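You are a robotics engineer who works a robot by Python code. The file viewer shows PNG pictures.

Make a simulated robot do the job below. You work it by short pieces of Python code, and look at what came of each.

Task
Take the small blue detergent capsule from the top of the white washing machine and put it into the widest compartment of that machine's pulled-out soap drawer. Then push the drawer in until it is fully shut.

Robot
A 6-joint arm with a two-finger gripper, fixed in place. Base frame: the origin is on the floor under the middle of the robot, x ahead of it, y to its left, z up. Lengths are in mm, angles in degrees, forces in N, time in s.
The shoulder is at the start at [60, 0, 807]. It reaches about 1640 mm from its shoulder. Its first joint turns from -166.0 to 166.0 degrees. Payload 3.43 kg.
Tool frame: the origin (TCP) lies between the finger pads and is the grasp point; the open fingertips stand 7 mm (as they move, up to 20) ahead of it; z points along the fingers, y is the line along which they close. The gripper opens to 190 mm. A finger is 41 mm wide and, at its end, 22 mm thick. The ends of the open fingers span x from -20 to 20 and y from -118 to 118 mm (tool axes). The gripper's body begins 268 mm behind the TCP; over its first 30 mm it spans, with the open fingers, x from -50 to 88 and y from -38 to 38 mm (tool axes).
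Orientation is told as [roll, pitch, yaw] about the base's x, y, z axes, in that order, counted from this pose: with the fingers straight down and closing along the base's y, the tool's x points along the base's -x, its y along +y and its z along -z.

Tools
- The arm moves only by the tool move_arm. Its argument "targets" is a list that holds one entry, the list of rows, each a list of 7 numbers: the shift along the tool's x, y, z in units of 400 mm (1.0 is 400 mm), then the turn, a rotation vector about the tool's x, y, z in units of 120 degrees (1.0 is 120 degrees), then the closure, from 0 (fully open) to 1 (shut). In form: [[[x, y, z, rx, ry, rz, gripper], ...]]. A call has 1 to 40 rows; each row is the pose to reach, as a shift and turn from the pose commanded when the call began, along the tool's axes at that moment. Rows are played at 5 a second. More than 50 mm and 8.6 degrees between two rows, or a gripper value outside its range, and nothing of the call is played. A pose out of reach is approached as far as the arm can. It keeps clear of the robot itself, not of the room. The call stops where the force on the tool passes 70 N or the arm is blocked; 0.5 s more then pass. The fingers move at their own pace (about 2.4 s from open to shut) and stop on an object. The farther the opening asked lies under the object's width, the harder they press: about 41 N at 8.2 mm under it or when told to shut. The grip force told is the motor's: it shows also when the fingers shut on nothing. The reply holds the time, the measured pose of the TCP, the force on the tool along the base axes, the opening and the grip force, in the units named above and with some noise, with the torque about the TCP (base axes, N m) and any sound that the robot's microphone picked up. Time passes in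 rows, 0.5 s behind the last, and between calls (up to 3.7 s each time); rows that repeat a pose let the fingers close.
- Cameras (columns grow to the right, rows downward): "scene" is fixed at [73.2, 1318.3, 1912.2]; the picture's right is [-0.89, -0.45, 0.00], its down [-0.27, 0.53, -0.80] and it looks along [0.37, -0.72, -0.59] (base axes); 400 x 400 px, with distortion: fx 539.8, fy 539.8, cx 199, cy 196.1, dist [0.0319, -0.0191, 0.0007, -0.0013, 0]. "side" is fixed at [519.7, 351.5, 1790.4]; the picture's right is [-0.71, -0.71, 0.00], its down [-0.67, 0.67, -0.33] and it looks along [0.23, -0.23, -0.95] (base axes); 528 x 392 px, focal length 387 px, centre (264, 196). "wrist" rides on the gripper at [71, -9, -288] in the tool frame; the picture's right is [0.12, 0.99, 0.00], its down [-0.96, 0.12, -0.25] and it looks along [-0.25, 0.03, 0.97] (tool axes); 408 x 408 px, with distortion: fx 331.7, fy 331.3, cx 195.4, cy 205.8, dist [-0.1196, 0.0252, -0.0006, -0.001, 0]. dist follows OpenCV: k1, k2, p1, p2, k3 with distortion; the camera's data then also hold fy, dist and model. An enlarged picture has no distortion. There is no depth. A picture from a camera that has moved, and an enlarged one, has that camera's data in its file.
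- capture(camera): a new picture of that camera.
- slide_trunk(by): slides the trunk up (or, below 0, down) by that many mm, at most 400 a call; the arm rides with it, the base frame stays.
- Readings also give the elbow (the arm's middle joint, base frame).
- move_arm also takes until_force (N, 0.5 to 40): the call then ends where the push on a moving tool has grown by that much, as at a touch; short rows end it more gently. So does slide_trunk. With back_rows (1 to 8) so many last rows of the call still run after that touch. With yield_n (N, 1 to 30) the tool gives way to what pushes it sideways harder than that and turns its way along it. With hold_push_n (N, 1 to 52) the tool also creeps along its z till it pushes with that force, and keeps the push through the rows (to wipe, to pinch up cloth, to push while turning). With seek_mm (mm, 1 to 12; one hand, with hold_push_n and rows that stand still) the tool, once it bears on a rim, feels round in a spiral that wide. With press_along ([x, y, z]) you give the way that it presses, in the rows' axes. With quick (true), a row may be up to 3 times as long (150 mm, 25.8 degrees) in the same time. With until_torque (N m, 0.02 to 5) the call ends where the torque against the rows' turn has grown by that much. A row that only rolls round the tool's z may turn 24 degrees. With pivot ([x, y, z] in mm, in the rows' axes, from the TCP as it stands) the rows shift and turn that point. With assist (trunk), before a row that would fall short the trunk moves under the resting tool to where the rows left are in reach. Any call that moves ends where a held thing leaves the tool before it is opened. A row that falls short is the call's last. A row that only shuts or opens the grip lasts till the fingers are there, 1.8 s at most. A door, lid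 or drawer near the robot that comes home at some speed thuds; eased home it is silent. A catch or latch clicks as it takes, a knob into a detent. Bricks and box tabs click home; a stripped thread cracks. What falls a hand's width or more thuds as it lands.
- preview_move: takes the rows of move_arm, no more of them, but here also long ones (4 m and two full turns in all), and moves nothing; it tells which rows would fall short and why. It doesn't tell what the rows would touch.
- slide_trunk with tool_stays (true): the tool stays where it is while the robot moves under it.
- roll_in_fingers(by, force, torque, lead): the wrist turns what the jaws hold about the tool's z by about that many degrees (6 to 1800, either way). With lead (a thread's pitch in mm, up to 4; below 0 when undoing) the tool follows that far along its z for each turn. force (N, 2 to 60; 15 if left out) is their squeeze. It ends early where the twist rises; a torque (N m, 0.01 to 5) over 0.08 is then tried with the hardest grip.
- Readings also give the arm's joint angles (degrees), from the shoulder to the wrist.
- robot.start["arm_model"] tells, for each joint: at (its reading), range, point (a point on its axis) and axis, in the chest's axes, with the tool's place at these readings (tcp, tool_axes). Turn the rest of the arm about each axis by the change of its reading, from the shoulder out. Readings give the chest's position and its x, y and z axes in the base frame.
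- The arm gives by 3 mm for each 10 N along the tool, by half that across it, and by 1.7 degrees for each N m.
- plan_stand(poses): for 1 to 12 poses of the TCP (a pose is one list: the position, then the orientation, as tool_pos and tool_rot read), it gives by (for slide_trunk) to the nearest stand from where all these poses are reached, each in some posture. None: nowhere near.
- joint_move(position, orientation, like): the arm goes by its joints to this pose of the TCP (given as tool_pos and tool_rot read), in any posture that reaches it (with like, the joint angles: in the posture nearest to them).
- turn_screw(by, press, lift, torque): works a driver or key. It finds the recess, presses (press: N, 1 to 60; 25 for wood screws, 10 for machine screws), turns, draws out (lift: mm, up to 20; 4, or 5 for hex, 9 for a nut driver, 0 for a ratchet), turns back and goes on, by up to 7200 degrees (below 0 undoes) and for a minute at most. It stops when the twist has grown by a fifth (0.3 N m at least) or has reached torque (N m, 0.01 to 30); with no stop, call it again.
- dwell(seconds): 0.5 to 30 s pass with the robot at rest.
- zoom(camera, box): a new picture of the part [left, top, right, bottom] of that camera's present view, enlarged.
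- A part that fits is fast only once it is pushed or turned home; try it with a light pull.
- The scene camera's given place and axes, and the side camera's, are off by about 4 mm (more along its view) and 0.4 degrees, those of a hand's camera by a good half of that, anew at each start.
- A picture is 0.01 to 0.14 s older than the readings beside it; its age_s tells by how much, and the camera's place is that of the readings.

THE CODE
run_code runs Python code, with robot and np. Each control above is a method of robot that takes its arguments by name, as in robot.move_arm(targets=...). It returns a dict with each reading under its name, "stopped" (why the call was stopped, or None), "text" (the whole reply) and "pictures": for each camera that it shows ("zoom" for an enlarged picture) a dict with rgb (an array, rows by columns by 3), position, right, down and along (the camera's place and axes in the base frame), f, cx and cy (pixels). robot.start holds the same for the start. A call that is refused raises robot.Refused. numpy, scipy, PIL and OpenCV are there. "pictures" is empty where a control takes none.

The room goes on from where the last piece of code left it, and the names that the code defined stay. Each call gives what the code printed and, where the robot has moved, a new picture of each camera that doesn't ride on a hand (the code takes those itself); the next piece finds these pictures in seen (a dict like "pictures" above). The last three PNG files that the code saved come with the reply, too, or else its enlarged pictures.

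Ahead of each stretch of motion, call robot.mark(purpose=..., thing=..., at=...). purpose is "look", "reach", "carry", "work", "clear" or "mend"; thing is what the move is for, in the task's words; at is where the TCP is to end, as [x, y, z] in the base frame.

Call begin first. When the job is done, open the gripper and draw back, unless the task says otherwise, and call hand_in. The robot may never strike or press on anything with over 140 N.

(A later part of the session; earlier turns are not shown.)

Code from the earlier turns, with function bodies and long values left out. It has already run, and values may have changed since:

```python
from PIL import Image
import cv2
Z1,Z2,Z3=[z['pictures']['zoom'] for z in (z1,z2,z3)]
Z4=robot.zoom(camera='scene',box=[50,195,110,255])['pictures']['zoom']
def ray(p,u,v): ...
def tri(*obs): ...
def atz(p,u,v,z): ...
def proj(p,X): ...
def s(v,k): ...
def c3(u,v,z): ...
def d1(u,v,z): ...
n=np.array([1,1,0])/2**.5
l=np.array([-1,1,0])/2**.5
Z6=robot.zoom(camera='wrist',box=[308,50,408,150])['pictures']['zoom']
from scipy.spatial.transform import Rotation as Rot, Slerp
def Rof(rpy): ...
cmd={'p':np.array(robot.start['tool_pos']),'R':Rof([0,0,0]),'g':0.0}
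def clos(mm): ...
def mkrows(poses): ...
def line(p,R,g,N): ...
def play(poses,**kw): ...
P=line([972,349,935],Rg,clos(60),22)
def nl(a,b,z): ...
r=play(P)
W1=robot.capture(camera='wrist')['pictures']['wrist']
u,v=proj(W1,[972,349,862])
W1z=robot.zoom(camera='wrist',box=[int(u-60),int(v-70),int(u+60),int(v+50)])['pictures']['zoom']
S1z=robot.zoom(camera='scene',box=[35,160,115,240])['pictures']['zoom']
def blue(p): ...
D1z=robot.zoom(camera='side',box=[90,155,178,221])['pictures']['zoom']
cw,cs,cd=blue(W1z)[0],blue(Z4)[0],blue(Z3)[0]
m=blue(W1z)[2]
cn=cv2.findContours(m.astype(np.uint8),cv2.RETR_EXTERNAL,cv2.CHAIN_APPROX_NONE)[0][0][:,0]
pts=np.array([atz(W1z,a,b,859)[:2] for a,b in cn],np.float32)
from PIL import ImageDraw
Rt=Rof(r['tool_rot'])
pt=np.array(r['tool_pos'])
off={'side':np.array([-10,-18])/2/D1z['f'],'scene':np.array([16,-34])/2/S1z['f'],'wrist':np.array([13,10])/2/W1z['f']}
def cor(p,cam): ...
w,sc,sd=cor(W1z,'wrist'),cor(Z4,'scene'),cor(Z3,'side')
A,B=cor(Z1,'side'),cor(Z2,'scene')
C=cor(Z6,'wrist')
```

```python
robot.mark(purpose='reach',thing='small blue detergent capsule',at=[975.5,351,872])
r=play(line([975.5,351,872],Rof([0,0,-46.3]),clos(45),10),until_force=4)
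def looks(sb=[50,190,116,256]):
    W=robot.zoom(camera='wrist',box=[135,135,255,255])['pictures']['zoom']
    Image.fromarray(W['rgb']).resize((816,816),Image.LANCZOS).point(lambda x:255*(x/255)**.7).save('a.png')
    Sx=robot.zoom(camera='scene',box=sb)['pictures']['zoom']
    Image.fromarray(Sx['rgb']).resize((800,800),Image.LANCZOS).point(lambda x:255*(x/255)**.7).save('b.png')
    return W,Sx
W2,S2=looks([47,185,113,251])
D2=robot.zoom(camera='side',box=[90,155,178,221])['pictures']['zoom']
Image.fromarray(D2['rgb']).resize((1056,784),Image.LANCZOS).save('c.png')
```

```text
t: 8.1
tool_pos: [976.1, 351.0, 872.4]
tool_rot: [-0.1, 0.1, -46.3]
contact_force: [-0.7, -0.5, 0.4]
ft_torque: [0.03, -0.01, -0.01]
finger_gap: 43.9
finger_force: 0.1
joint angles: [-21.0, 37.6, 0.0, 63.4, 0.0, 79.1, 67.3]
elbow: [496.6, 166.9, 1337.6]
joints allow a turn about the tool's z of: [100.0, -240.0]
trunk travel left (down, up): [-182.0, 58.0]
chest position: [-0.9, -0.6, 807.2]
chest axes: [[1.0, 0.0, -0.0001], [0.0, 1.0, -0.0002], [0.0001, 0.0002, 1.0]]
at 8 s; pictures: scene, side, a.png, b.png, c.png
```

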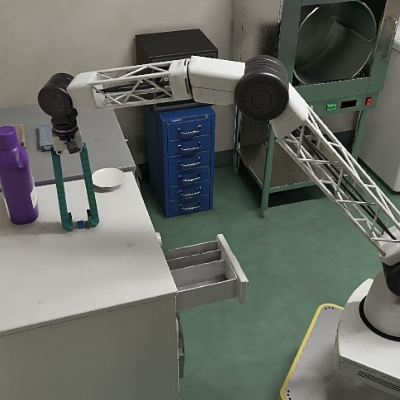

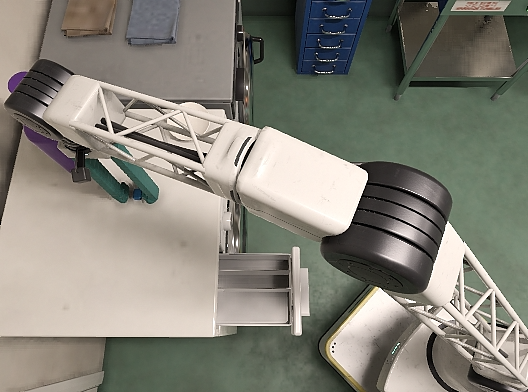

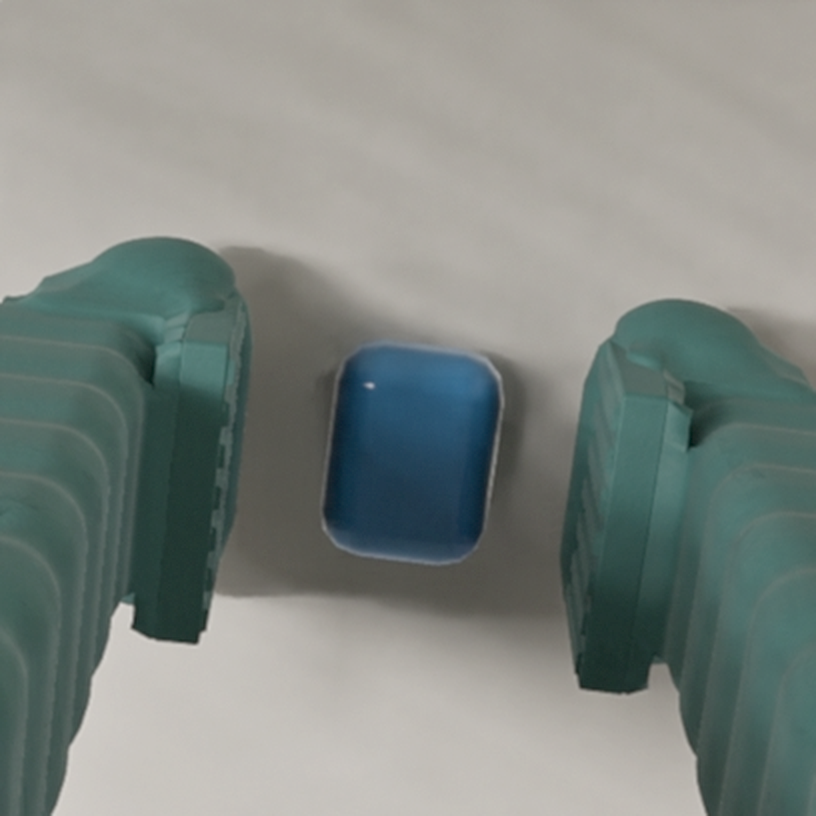

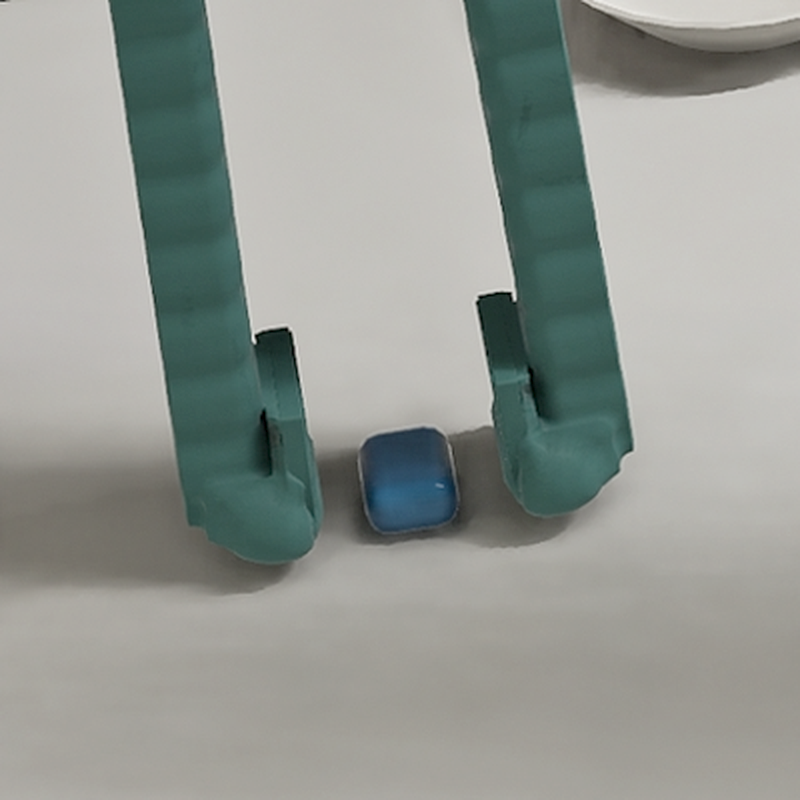

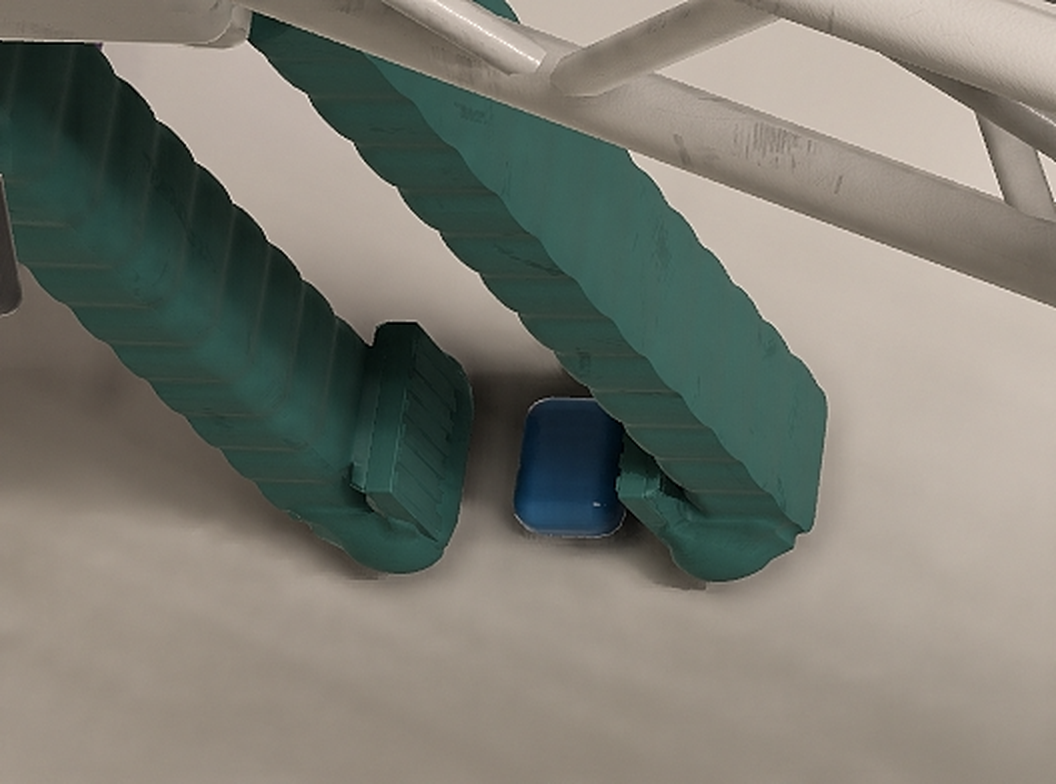

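```python
from scipy.optimize import least_squares
from scipy.ndimage import map_coordinates, gaussian_filter
def edges(p,c):
    im=p['rgb'].astype(float);f=(im[...,2]-im[...,0])/(im[...,2]+im[...,0]+1)
    out=[]
    for ang in (6.5,96.5,186.5,276.5):
        d=np.array([np.cos(np.radians(ang)),np.sin(np.radians(ang))]);t=np.array([-d[1],d[0]])
        rr=np.arange(20,70,.1);pr=np.mean([map_coordinates(f,[(c[1]+o*t[1]+rr*d[1]),(c[0]+o*t[0]+rr*d[0])],order=1) for o in range(-12,13)],0)
        out.append(rr[np.argmax(pr<-0.01)])
    return out
c2=blue(W2)[0];e1=edges(W1z,cw);e2=edges(W2,c2);print(c2,e1,e2,W1z['f'],W2['f'])
dd=(W2['position']-W1z['position'])@W2['along']
for i in(0,1):
    a=(e1[i]+e1[i+2])/W1z['f'];b=(e2[i]+e2[i+2])/W2['f'];d2=dd/(b/a-1);o,d=ray(W2,*c2);print(d2,b*d2,o+d*d2/(d@W2['along']))
print(tri((W1z,*cw),(W2,206.3,226)))
```

```text
[211.95988539 199.59276504] [np.float64(37.00000000000024), np.float64(46.20000000000037), np.float64(36.00000000000023), np.float64(46.90000000000038)] [np.float64(39.10000000000027), np.float64(20.0), np.float64(45.000000000000355), np.float64(29.400000000000134)] 1114.0 1116.6
404.9305999377406 30.49853434960079 [986.81768668 346.2914058  765.09763489]
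-128.52188156718125 -5.6859940439000285 [ 898.5290978   414.93887005 1287.05160646]
(array([979.2, 350.4, 842.5]), [0.5, 0.5])
at 8 s; pictures: none, as the robot has not moved
```

```python
import matplotlib; matplotlib.use('Agg')
```

```text
Traceback (most recent call last):
  File "code11", line 2, in <module>
    import matplotlib; matplotlib.use('Agg')
    ^^^^^^^^^^^^^^^^^
ModuleNotFoundError: No module named 'matplotlib'
at 8 s; pictures: none, as the robot has not moved
```

```python
def prof(p,c,ang):
    im=p['rgb'].astype(float);f=im[...,0]
    d=np.array([np.cos(np.radians(ang)),np.sin(np.radians(ang))]);t=np.array([-d[1],d[0]])
    rr=np.arange(25,64,.1);pr=np.mean([map_coordinates(f,[(c[1]+o*t[1]+rr*d[1]),(c[0]+o*t[0]+rr*d[0])],order=3) for o in range(-10,11)],0)
    g=np.gradient(gaussian_filter(pr,4));return rr[np.argmax(g)]
ca,cb=np.array([224.5,242.5]),np.array([206.3,226.])
angs=(6.5,96.5,186.5,276.5)
e1=[prof(W1z,ca,a) for a in angs];e2=[prof(W2,cb,a) for a in angs];print(np.round(e1,1),np.round(e2,1))
for i in(0,1):
    a=(e1[i]+e1[i+2])/W1z['f'];b=(e2[i]+e2[i+2])/W2['f'];d2=dd/(b/a-1);o,d=ray(W2,*cb);print(d2,b*d2,o+d*d2/(d@W2['along']))
im=np.hstack([W1z['rgb'][172:312,165:285],W2['rgb'][156:296,146:266]])
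Image.fromarray(im).resize((1440,840),Image.LANCZOS).point(lambda x:255*(x/255)**.6).save('a.png')
Image.fromarray(S2['rgb'][130:320,70:330]).resize((1300,950),Image.LANCZOS).point(lambda x:255*(x/255)**.6).save('b.png')
```

```text
[33.6 44.9 33.5 43. ] [39.4 52.3 41.4 51.7]
300.37096614813134 21.735602780556285 [973.85909973 354.19333181 869.145994  ]
335.270568077262 31.22706347844842 [980.14013643 349.05703271 835.20110697]
at 8 s; pictures: a.png, b.png
```

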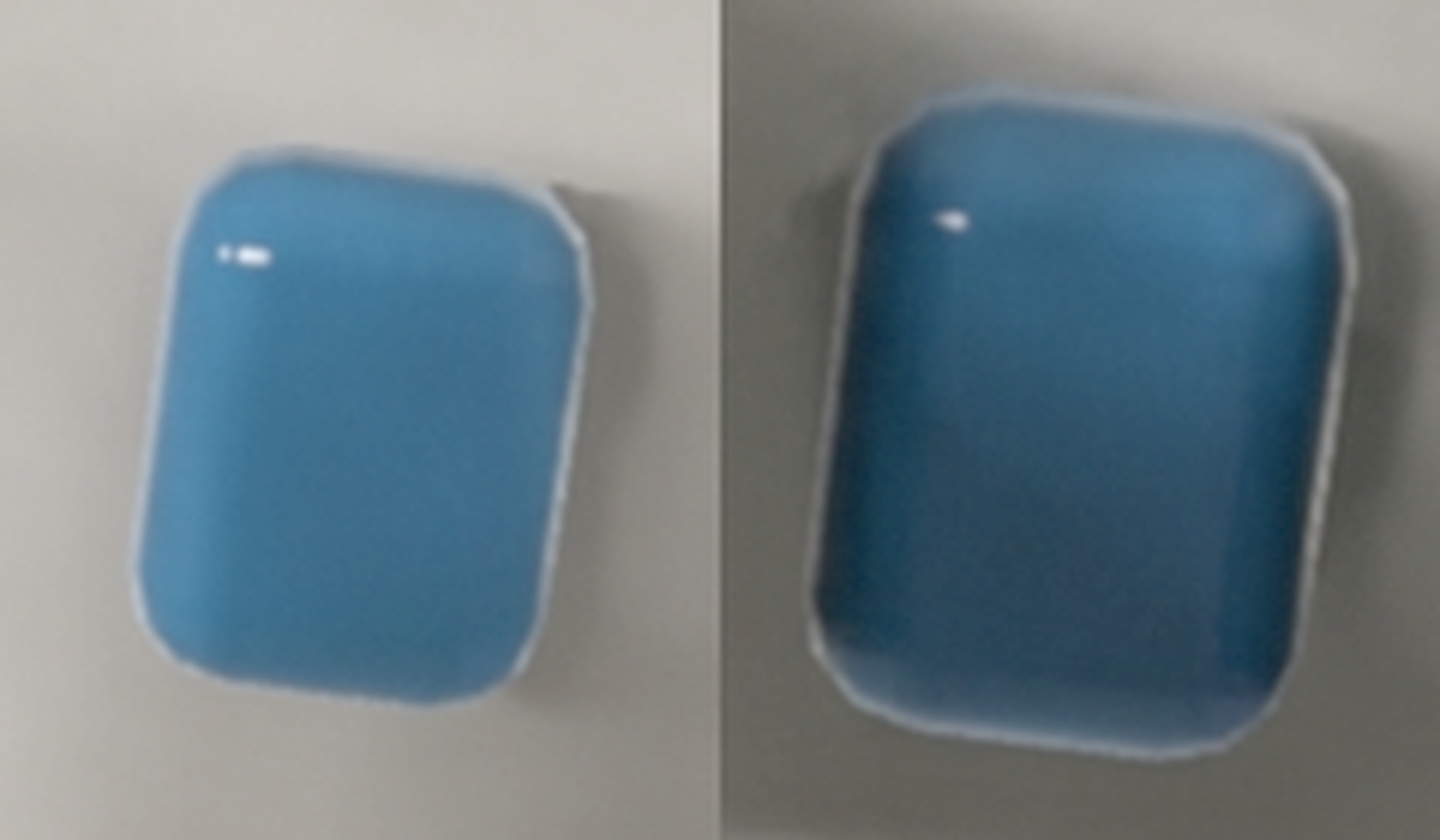

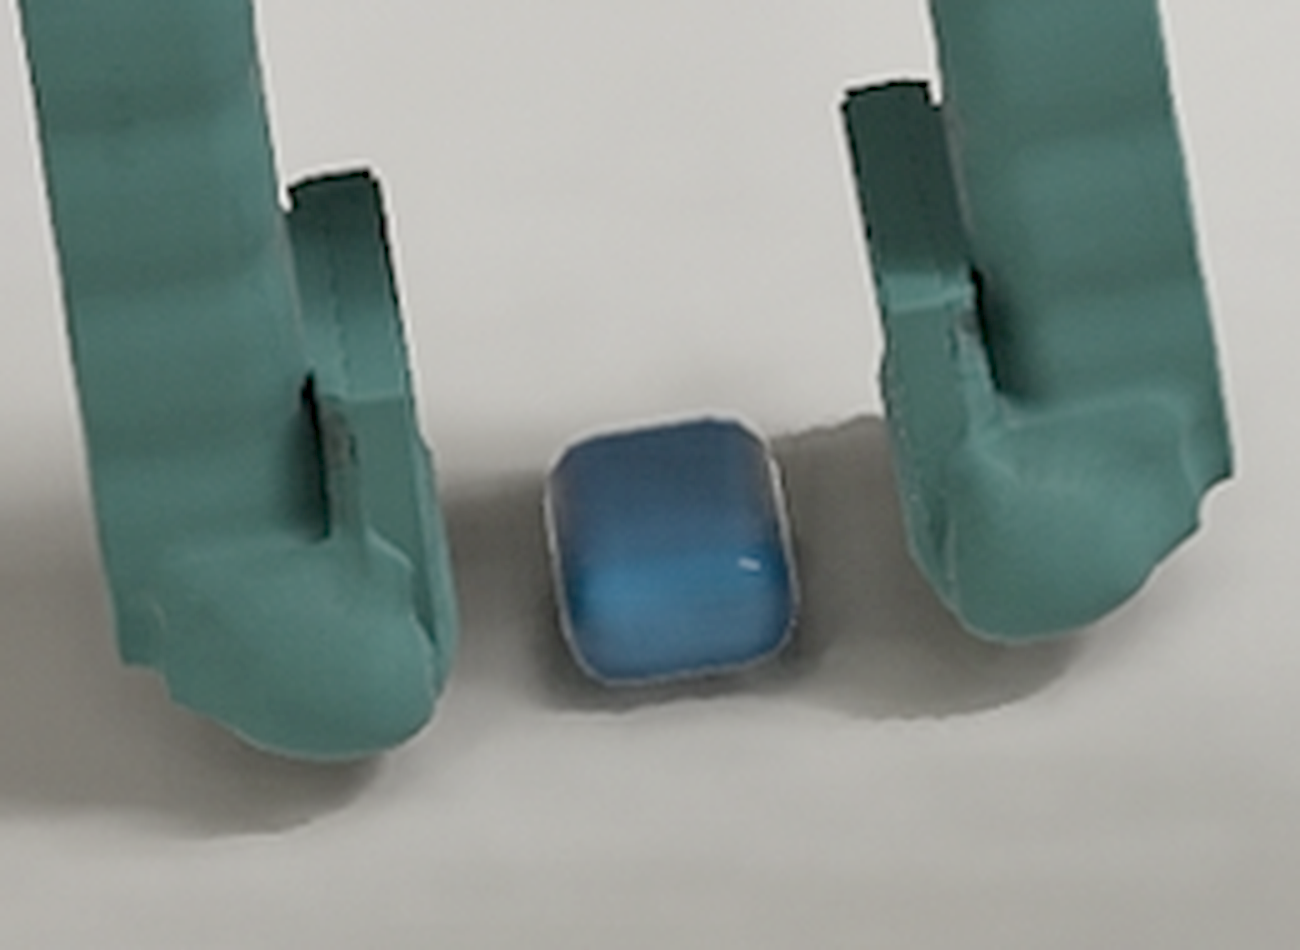

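```python
robot.mark(purpose='reach',thing='small blue detergent capsule',at=[976,351,870.3])
tp=np.array([976,351,870.2])
r=play([(tp,cmd['R'],clos(g)) for g in (34,26,20.5,20.5,20.5)])
W3,S3=looks([47,185,113,251])
```

```text
t: 9.5
tool_pos: [976.9, 351.6, 870.2]
tool_rot: [-0.1, 0.1, -46.3]
contact_force: [0.5, 0.5, 0.1]
mean force: [0.08, 0.23, 0.16]
ft_torque: [-0.01, 0.06, -0.04]
finger_gap: 23.1
finger_force: 8.9
joint angles: [-21.0, 37.7, 0.0, 63.4, 0.0, 79.0, 67.3]
elbow: [500.3, 168.9, 1336.3]
joints allow a turn about the tool's z of: [100.0, -240.0]
trunk travel left (down, up): [-182.0, 58.0]
chest position: [-0.9, -0.7, 807.2]
chest axes: [[1.0, 0.0, -0.0002], [0.0, 1.0, -0.0002], [0.0002, 0.0002, 1.0]]
at 10 s; pictures: scene, side, a.png, b.png
```

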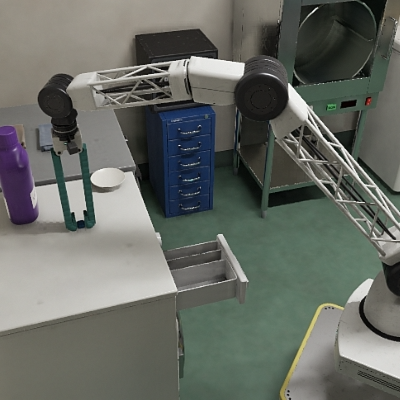

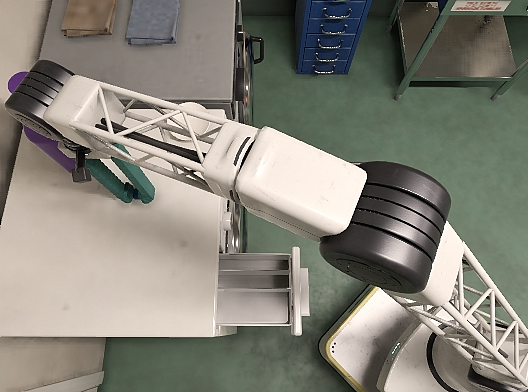

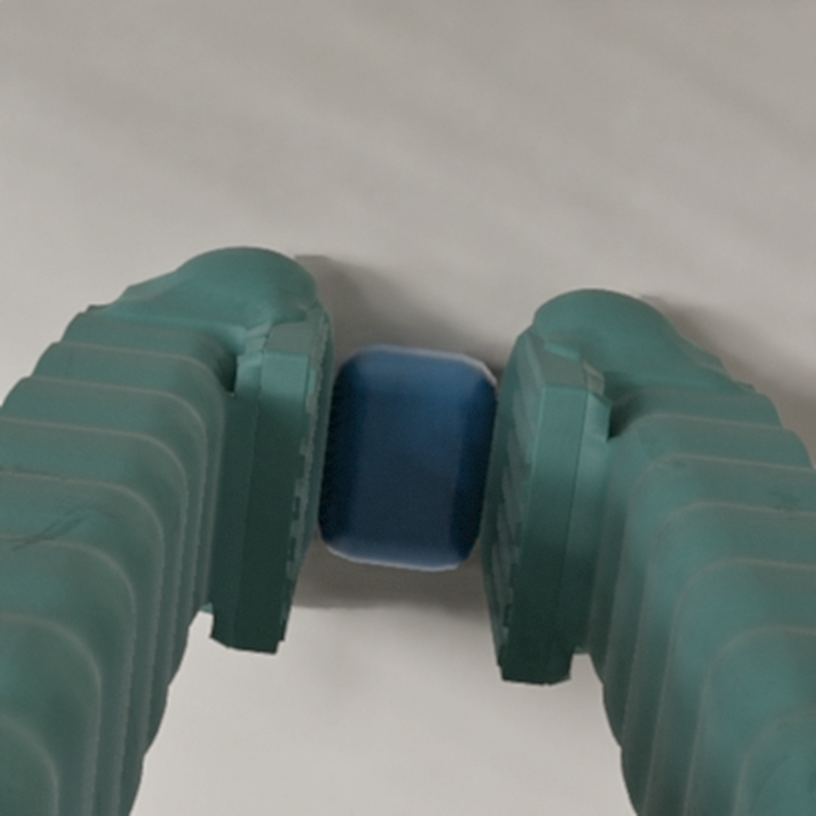

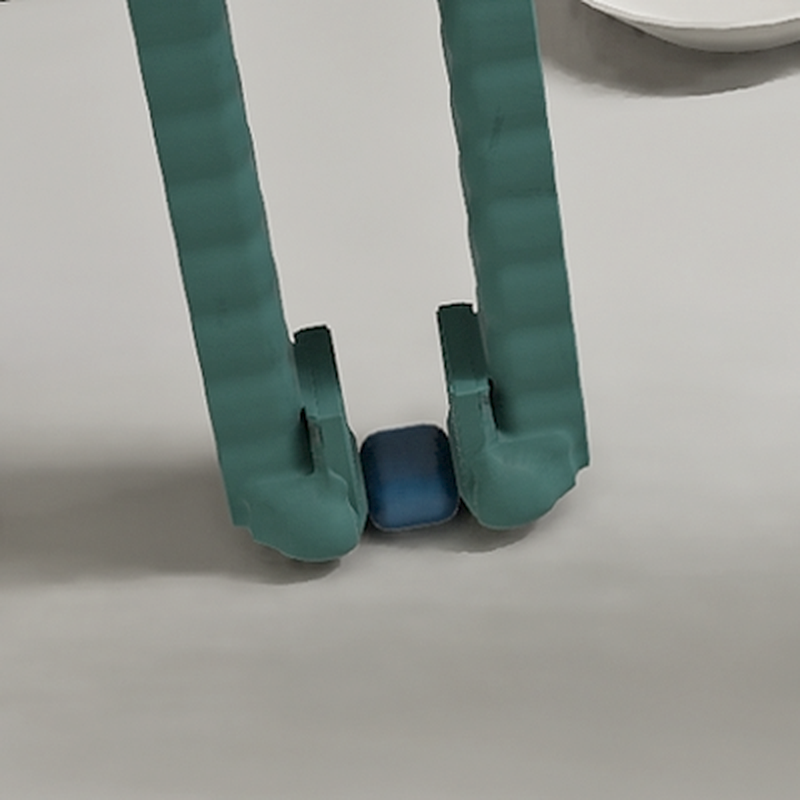

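```python
def bez(ctrl,R,g,N,gfun=None,rfun=None):
    from math import comb
    C=[cmd['p']]+[np.array(c,float) for c in ctrl];k=len(C)-1
    T=np.linspace(0,1,400);X=sum(comb(k,i)*(T**i*(1-T)**(k-i))[:,None]*C[i] for i in range(k+1))
    L=np.r_[0,np.cumsum(np.linalg.norm(np.diff(X,axis=0),axis=1))];L/=L[-1]
    sl=Slerp([0,1],Rot.from_matrix([cmd['R'],R]));out=[]
    for i in range(1,N+1):
        t=i/N;e=t*t*(3-2*t)
        out.append((np.array([np.interp(e,L,X[:,j]) for j in range(3)]),sl(rfun(e) if rfun else e).as_matrix(),gfun(e) if gfun else g))
    return out
Rd=Rof([0,0,-45]);p1=nl(638,-171,875)
robot.mark(purpose='carry',thing='small blue detergent capsule',at=list(nl(638,-171,758)))
r=play(bez([cmd['p']+[0,0,90],p1+[0,0,85],p1],Rd,cmd['g'],17))
W4=robot.capture(camera='wrist')['pictures']['wrist']
W4z=robot.zoom(camera='wrist',box=[75,75,315,315])['pictures']['zoom']
Image.fromarray(W4z['rgb']).resize((1224,1224),Image.LANCZOS).save('a.png')
S4=robot.zoom(camera='scene',box=[145,195,265,315])['pictures']['zoom']
Image.fromarray(S4['rgb']).resize((1200,1200),Image.LANCZOS).save('b.png')
```

```text
t: 13.3
tool_pos: [570.5, 330.9, 875.5]
tool_rot: [-0.1, -0.2, -44.9]
contact_force: [0.2, 0.5, -0.2]
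ft_torque: [0.06, 0.02, -0.01]
finger_gap: 23.1
finger_force: 8.7
joint angles: [-33.0, 7.6, 0.0, 112.0, -0.2, 60.5, 77.9]
elbow: [178.0, 77.5, 1497.9]
joints allow a turn about the tool's z of: [90.0, -250.0]
trunk travel left (down, up): [-182.0, 58.0]
chest position: [-1.0, -0.7, 807.2]
chest axes: [[1.0, 0.0, 0.0], [0.0, 1.0, -0.0001], [0.0, 0.0001, 1.0]]
at 13 s; pictures: scene, side, a.png, b.png
```

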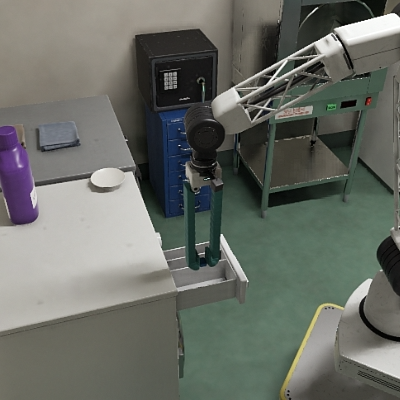

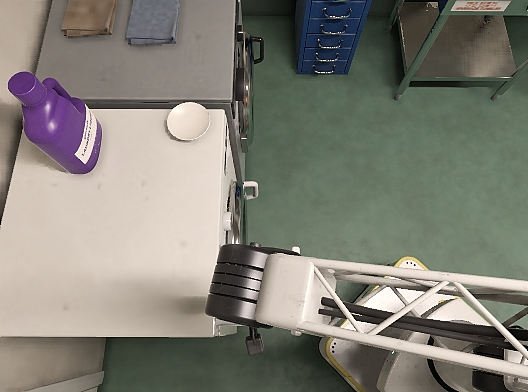

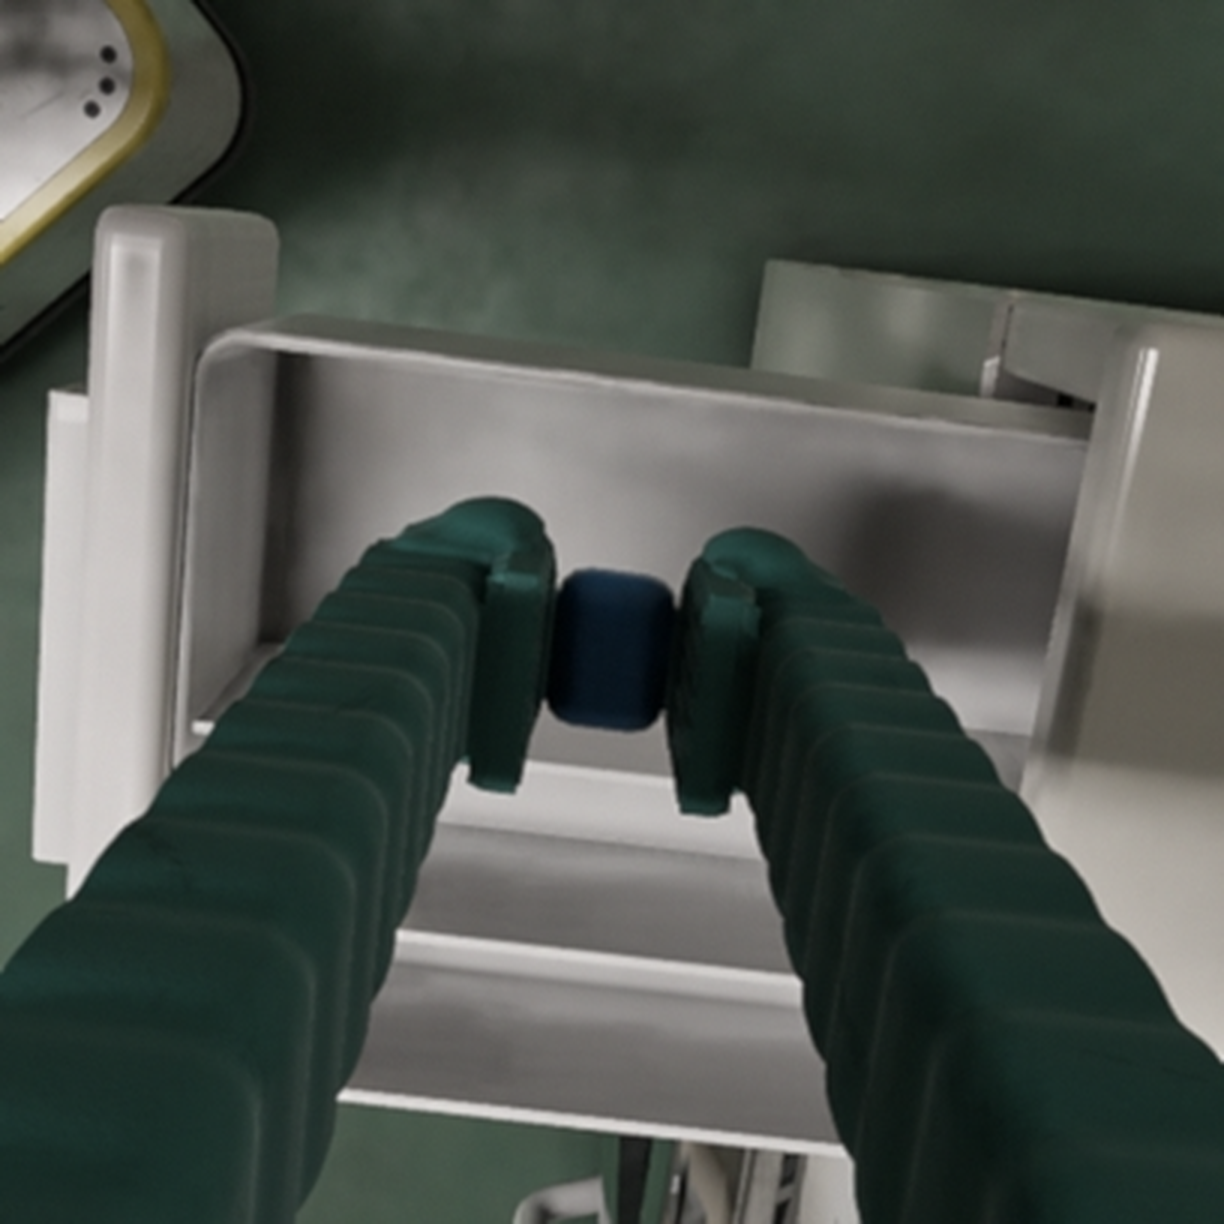

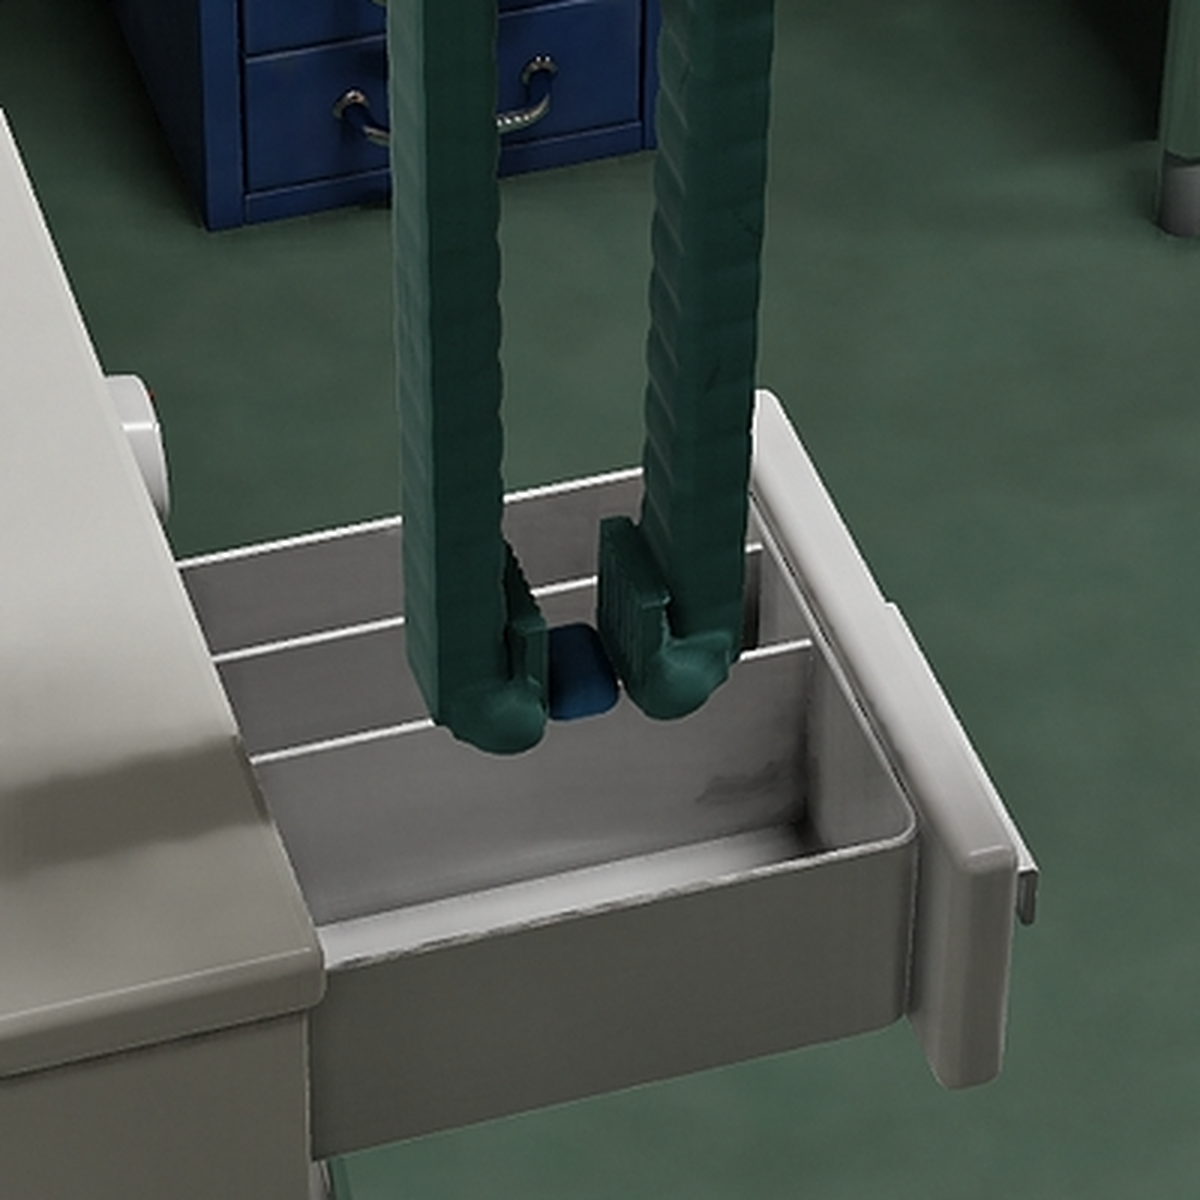

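```python
Rt=Rof(r['tool_rot']);pt=np.array(r['tool_pos']);Xc=pt+Rt@np.array([-2,0,12])
off['wrist']=(np.array([s(612,3),s(649,3)])-proj(W4z,Xc))/W4z['f']
off['scene']=(np.array([s(574,3),s(671,3)])-proj(S4,Xc))/S4['f']
print(off,pt@n,pt@l)
A,B=cor(W4z,'wrist'),cor(S4,'scene')
for nm,a,b in [('div2',(195,727),(810,641)),('div2 floor',(260,643),(805,820)),('panel near',(130,235),(985,855)),('h near',(49,420),(1037,869)),('h near low',(50,391),(1033,923)),('top corner',(1150,350),(308,950))]:
    X,e=tri((A,s(a[0],3),s(a[1],3)),(B,s(b[0],3),s(b[1],3)));print(nm,X,e,round(X@n,1),round(X@l,1))
for nm,a,z in [('near wall',(300,345),810),('near wall',(1080,443),810),('div',(200,727),810),('div',(660,778),810),('edge',(1060,590),840),('panel out',(88,500),815),('far wall',(400,1101),810),('far wall',(840,1148),810)]:
    X=atz(A,s(a[0],3),s(a[1],3),z);print(nm,X,round(X@n,1),round(X@l,1))
```

```text
{'side': array([-0.00217297, -0.00391134]), 'scene': array([ 0.00313796, -0.00038786]), 'wrist': array([0.00455094, 0.00069207])} 637.3860525615538 -169.42278477229678
div2 [539.1 237.1 812.2] [1.2, 1.2] 548.9 -213.5
div2 floor [537.5 237.7 739.4] [1.8, 1.8] 548.1 -212.0
panel near [453.9 300.9 820.8] [2.9, 2.9] 533.7 -108.2
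h near [461.4 239.7 755.9] [1.8, 1.8] 495.8 -156.8
h near low [456.8 242.1 739.5] [5.6, 5.6] 494.2 -151.8
top corner [592.8 444.  848.3] [1.1, 1.1] 733.1 -105.2
near wall [488.6 309.8 810. ] 564.6 -126.4
near wall [608.2 429.  810. ] 733.4 -126.7
div [538.9 236.4 810. ] 548.2 -213.9
div [612.5 311.  810. ] 653.0 -213.2
edge [622.5 404.7 840. ] 726.3 -154.0
panel out [485.7 253.4 815. ] 522.6 -164.3
far wall [638.6 211.9 810. ] 601.4 -301.7
far wall [713.8 287.8 810. ] 708.2 -301.2
at 13 s; pictures: none, as the robot has not moved
```

```python
robot.mark(purpose='carry',thing='small blue detergent capsule',at=list(nl(638,-171,760)))
r=play(line(nl(638,-171,771),Rd,cmd['g'],6))
if r['stopped'] is None:
    r=play([(nl(638,-171,z),Rd,cmd['g']) for z in (768,765,763,761,759,757,755)],until_force=2.5)
W5=robot.zoom(camera='wrist',box=[75,75,315,315])['pictures']['zoom']
Image.fromarray(W5['rgb']).resize((816,816),Image.LANCZOS).save('a.png')
S5=robot.zoom(camera='scene',box=[145,215,265,335])['pictures']['zoom']
Image.fromarray(S5['rgb']).resize((800,800),Image.LANCZOS).save('b.png')
```

```text
t: 14.9
tool_pos: [572.8, 331.0, 772.5]
tool_rot: [-0.2, -0.1, -44.9]
contact_force: [0.6, -1.5, 0.6]
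ft_torque: [0.01, -0.02, 0.0]
finger_gap: 23.1
finger_force: 8.2
joint angles: [-32.9, 12.0, 0.0, 119.2, -0.2, 48.9, 77.9]
elbow: [223.6, 104.2, 1491.3]
joints allow a turn about the tool's z of: [90.0, -250.0]
trunk travel left (down, up): [-182.0, 58.0]
chest position: [-1.0, -0.7, 807.3]
chest axes: [[1.0, 0.0, 0.0], [0.0, 1.0, -0.0001], [0.0, 0.0001, 1.0]]
t: 16.6
tool_pos: [571.7, 330.7, 761.3]
tool_rot: [-0.1, -0.1, -44.9]
contact_force: [-0.6, -0.3, 0.9]
ft_torque: [0.03, 0.03, -0.01]
finger_gap: 23.1
finger_force: 8.6
joint angles: [-32.9, 12.5, 0.0, 120.0, -0.2, 47.6, 77.9]
elbow: [227.3, 108.9, 1488.5]
joints allow a turn about the tool's z of: [90.0, -250.0]
trunk travel left (down, up): [-182.0, 58.0]
chest position: [-1.0, -0.7, 807.2]
chest axes: [[1.0, 0.0, 0.0], [0.0, 1.0, -0.0002], [0.0, 0.0002, 1.0]]
stopped in row 6: the force on the tool changed by as much as was asked; the commanded pose now lies on the row's line, as far along as the tool got
at 17 s; pictures: scene, side, a.png, b.png
```

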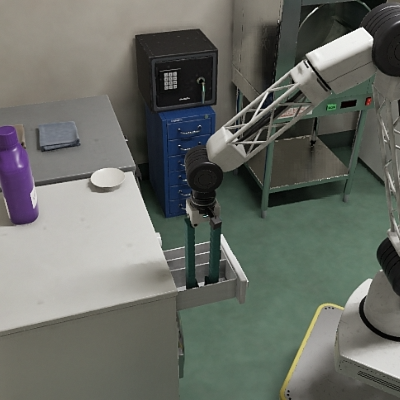

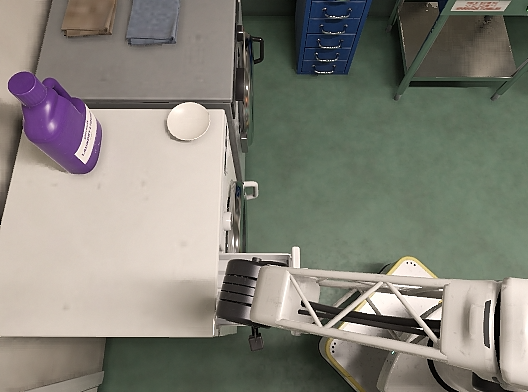

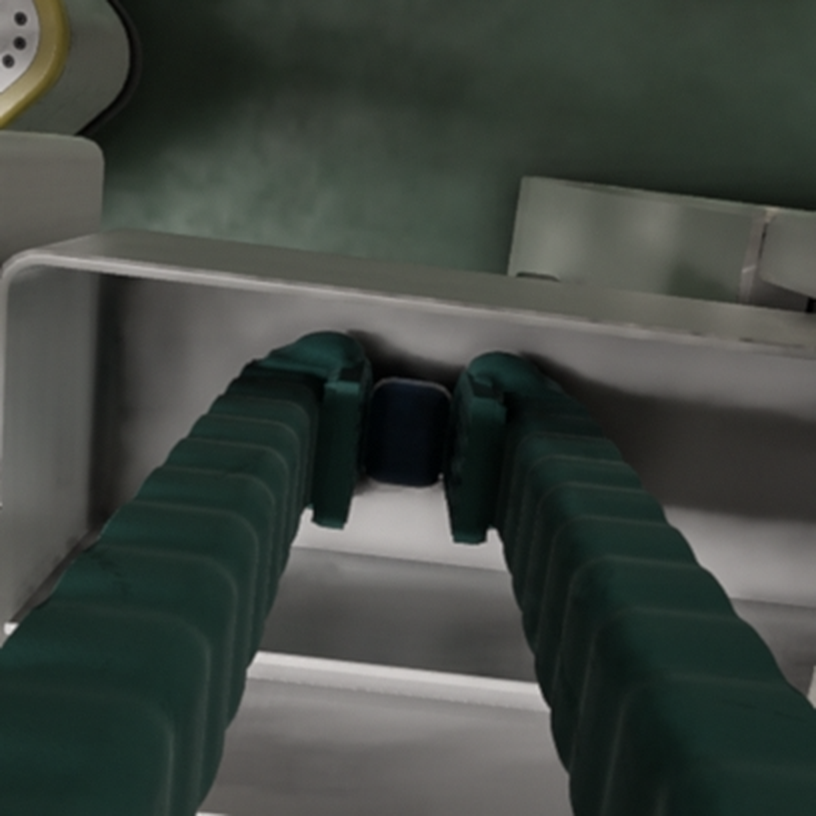

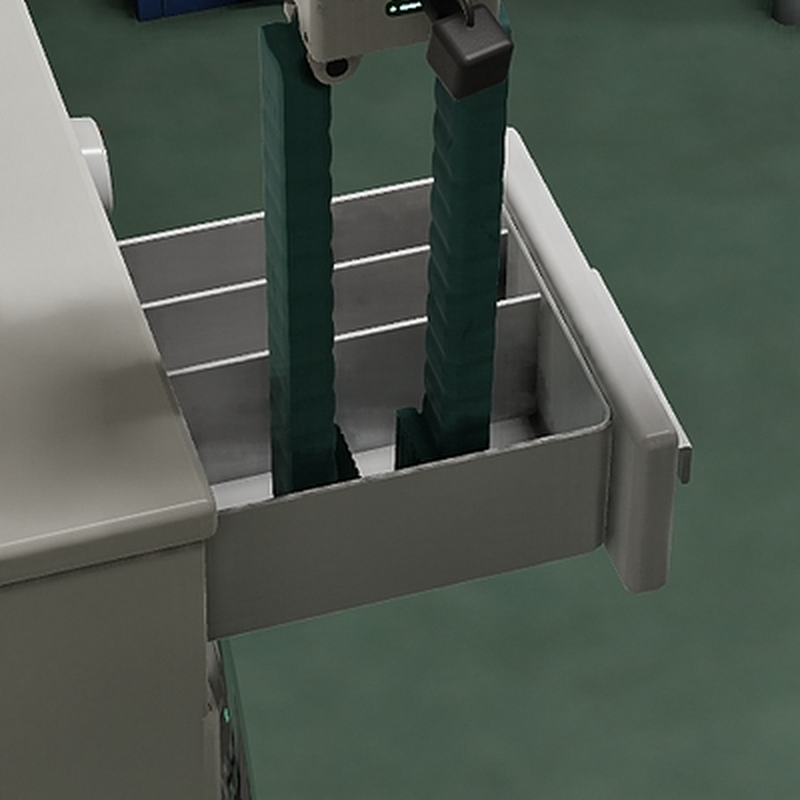

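```python
cmd.update(p=nl(638,-171,761.3),R=Rd)
robot.mark(purpose='clear',thing='small blue detergent capsule',at=list(nl(630,-171,858)))
p0=cmd['p'].copy();g=clos(40)
ps=[(p0,Rd,clos(32)),(p0+[0,0,.5],Rd,g),(p0+[0,0,1.5],Rd,g)]
for i in range(1,7):
    t=i/6;e=t*t*(3-2*t);ps.append((nl(638-8*e**3,-171,762.8+(858-762.8)*e),Rd,g))
r=play(ps)
W6=robot.zoom(camera='wrist',box=[55,55,335,335])['pictures']['zoom']
Image.fromarray(W6['rgb']).resize((1224,1224),Image.LANCZOS).save('a.png')
Rp=Rof([15,0,-45]);print(Rp[:,2]@n)
pe=nl(468,-212,798)
PP=bez([nl(615,-171,905),nl(470,-212,915),nl(452,-212,885),pe],Rp,1,12,gfun=lambda e:g+(1-g)*min(1,e*2.5))
for p,R,gg in PP: print(round(p@n),round(p@l),round(p[2]),round(gg,2))
print(robot.preview_move(targets=[mkrows(PP+[(nl(720,-212,798),Rp,1)])])['text'])
```

```text
t: 19.5
tool_pos: [567.6, 325.3, 858.8]
tool_rot: [-0.1, -0.1, -44.9]
contact_force: [-0.1, 1.3, -0.8]
ft_torque: [0.04, -0.03, 0.02]
finger_gap: 39.7
finger_force: 0.0
joint angles: [-32.8, 7.7, 0.0, 114.0, -0.1, 58.4, 77.7]
elbow: [178.6, 75.4, 1500.9]
joints allow a turn about the tool's z of: [90.0, -250.0]
trunk travel left (down, up): [-182.0, 58.0]
chest position: [-1.0, -0.7, 807.2]
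chest axes: [[1.0, 0.0, 0.0], [0.0, 1.0, -0.0001], [0.0, 0.0001, 1.0]]
0.2588190451025207
628 -171 863 0.8
619 -173 873 0.83
601 -177 884 0.87
577 -183 892 0.93
548 -190 896 0.99
517 -198 895 1.0
488 -205 885 1.0
469 -210 864 1.0
464 -212 838 1.0
465 -212 817 1.0
467 -212 803 1.0
468 -212 798 1.0
every row is in reach
at 20 s; pictures: scene, side, a.png
```

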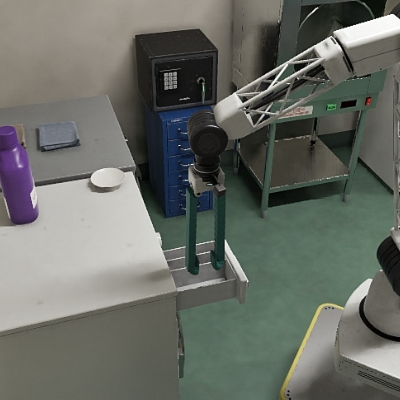

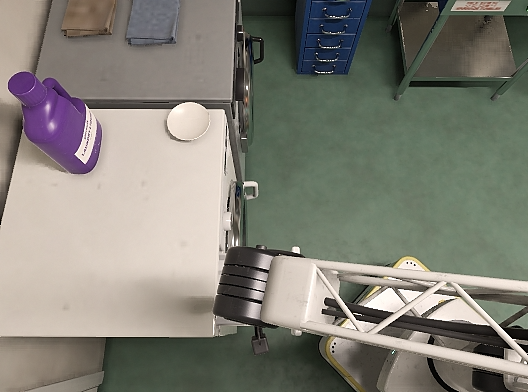

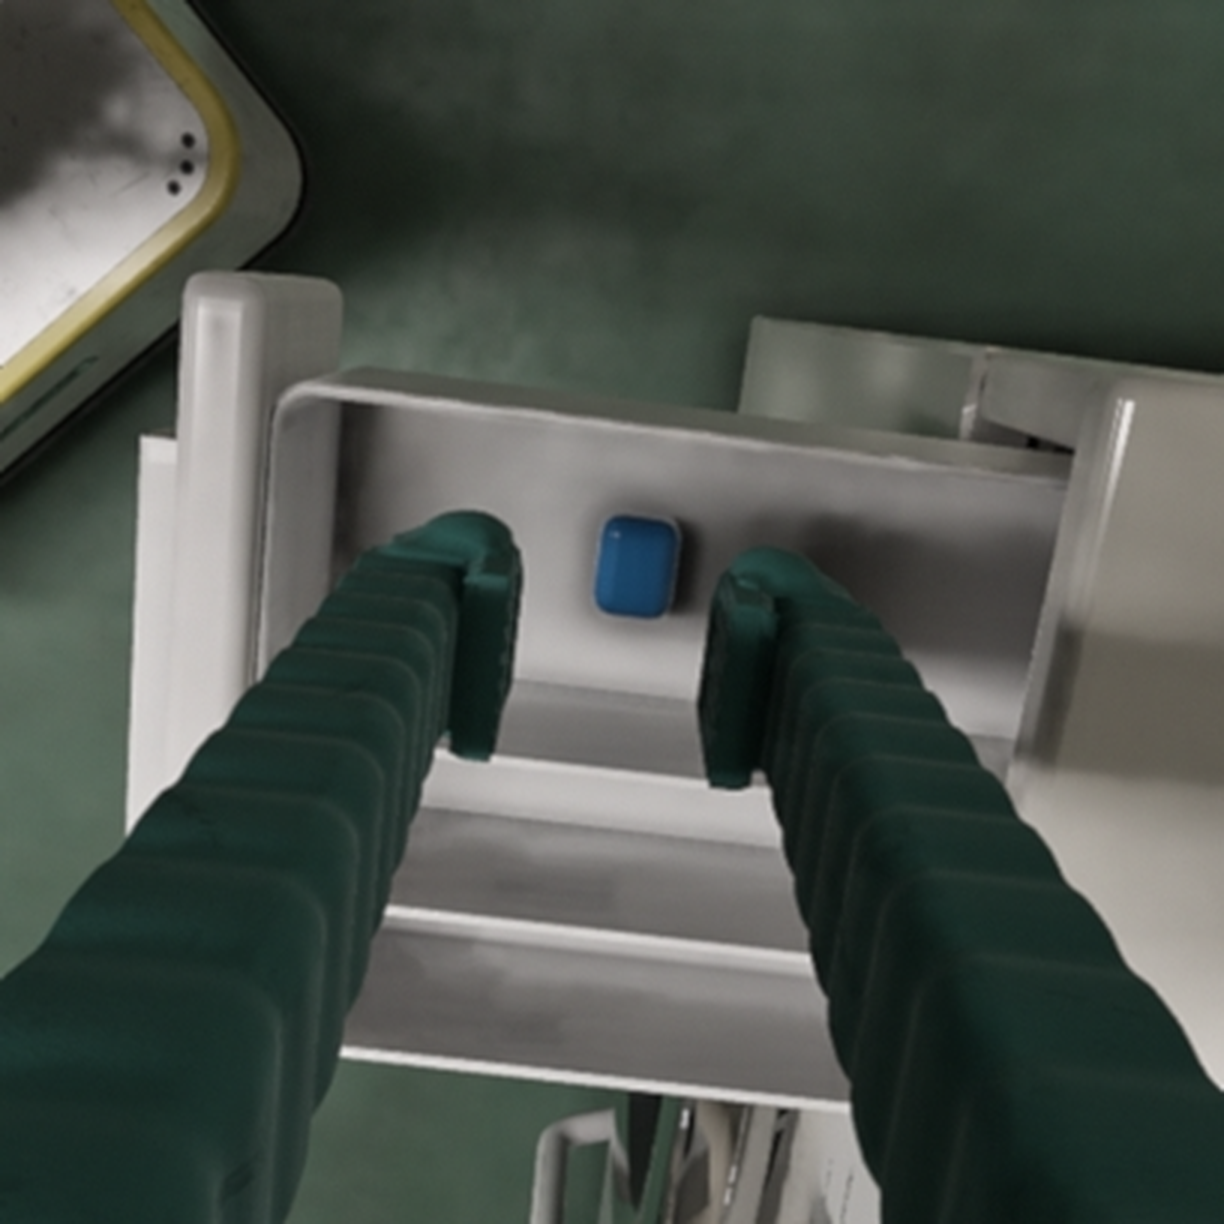

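```python
pe=nl(472,-212,799)
PP=bez([nl(590,-175,880),nl(470,-212,895),nl(452,-212,880),pe],Rp,1,11,gfun=lambda e:g+(1-g)*min(1,e*2.5))
robot.mark(purpose='reach',thing='soap drawer',at=list(pe))
r=play(PP)
def look2(sb=[145,215,265,335]):
    W=robot.zoom(camera='wrist',box=[90,50,400,360])['pictures']['zoom']
    Image.fromarray(W['rgb']).resize((816,816),Image.LANCZOS).save('a.png')
    Sx=robot.zoom(camera='scene',box=sb)['pictures']['zoom']
    Image.fromarray(Sx['rgb']).resize((800,800),Image.LANCZOS).save('b.png')
    return W,Sx
W7,S7=look2([170,200,290,320])
```

```text
t: 22.2
tool_pos: [483.8, 185.7, 799.2]
tool_rot: [14.8, 0.0, -44.9]
contact_force: [0.1, 0.3, 0.1]
ft_torque: [0.01, 0.06, -0.01]
finger_gap: 0.0
finger_force: 38.1
joint angles: [-17.4, -7.2, 0.0, 140.1, 12.1, 34.5, 53.0]
elbow: [19.0, -15.3, 1514.3]
joints allow a turn about the tool's z of: [120.0, -220.0]
trunk travel left (down, up): [-182.0, 58.0]
chest position: [-1.0, -0.7, 807.2]
chest axes: [[1.0, 0.0, -0.0001], [0.0, 1.0, -0.0001], [0.0001, 0.0001, 1.0]]
at 22 s; pictures: scene, side, a.png, b.png
```

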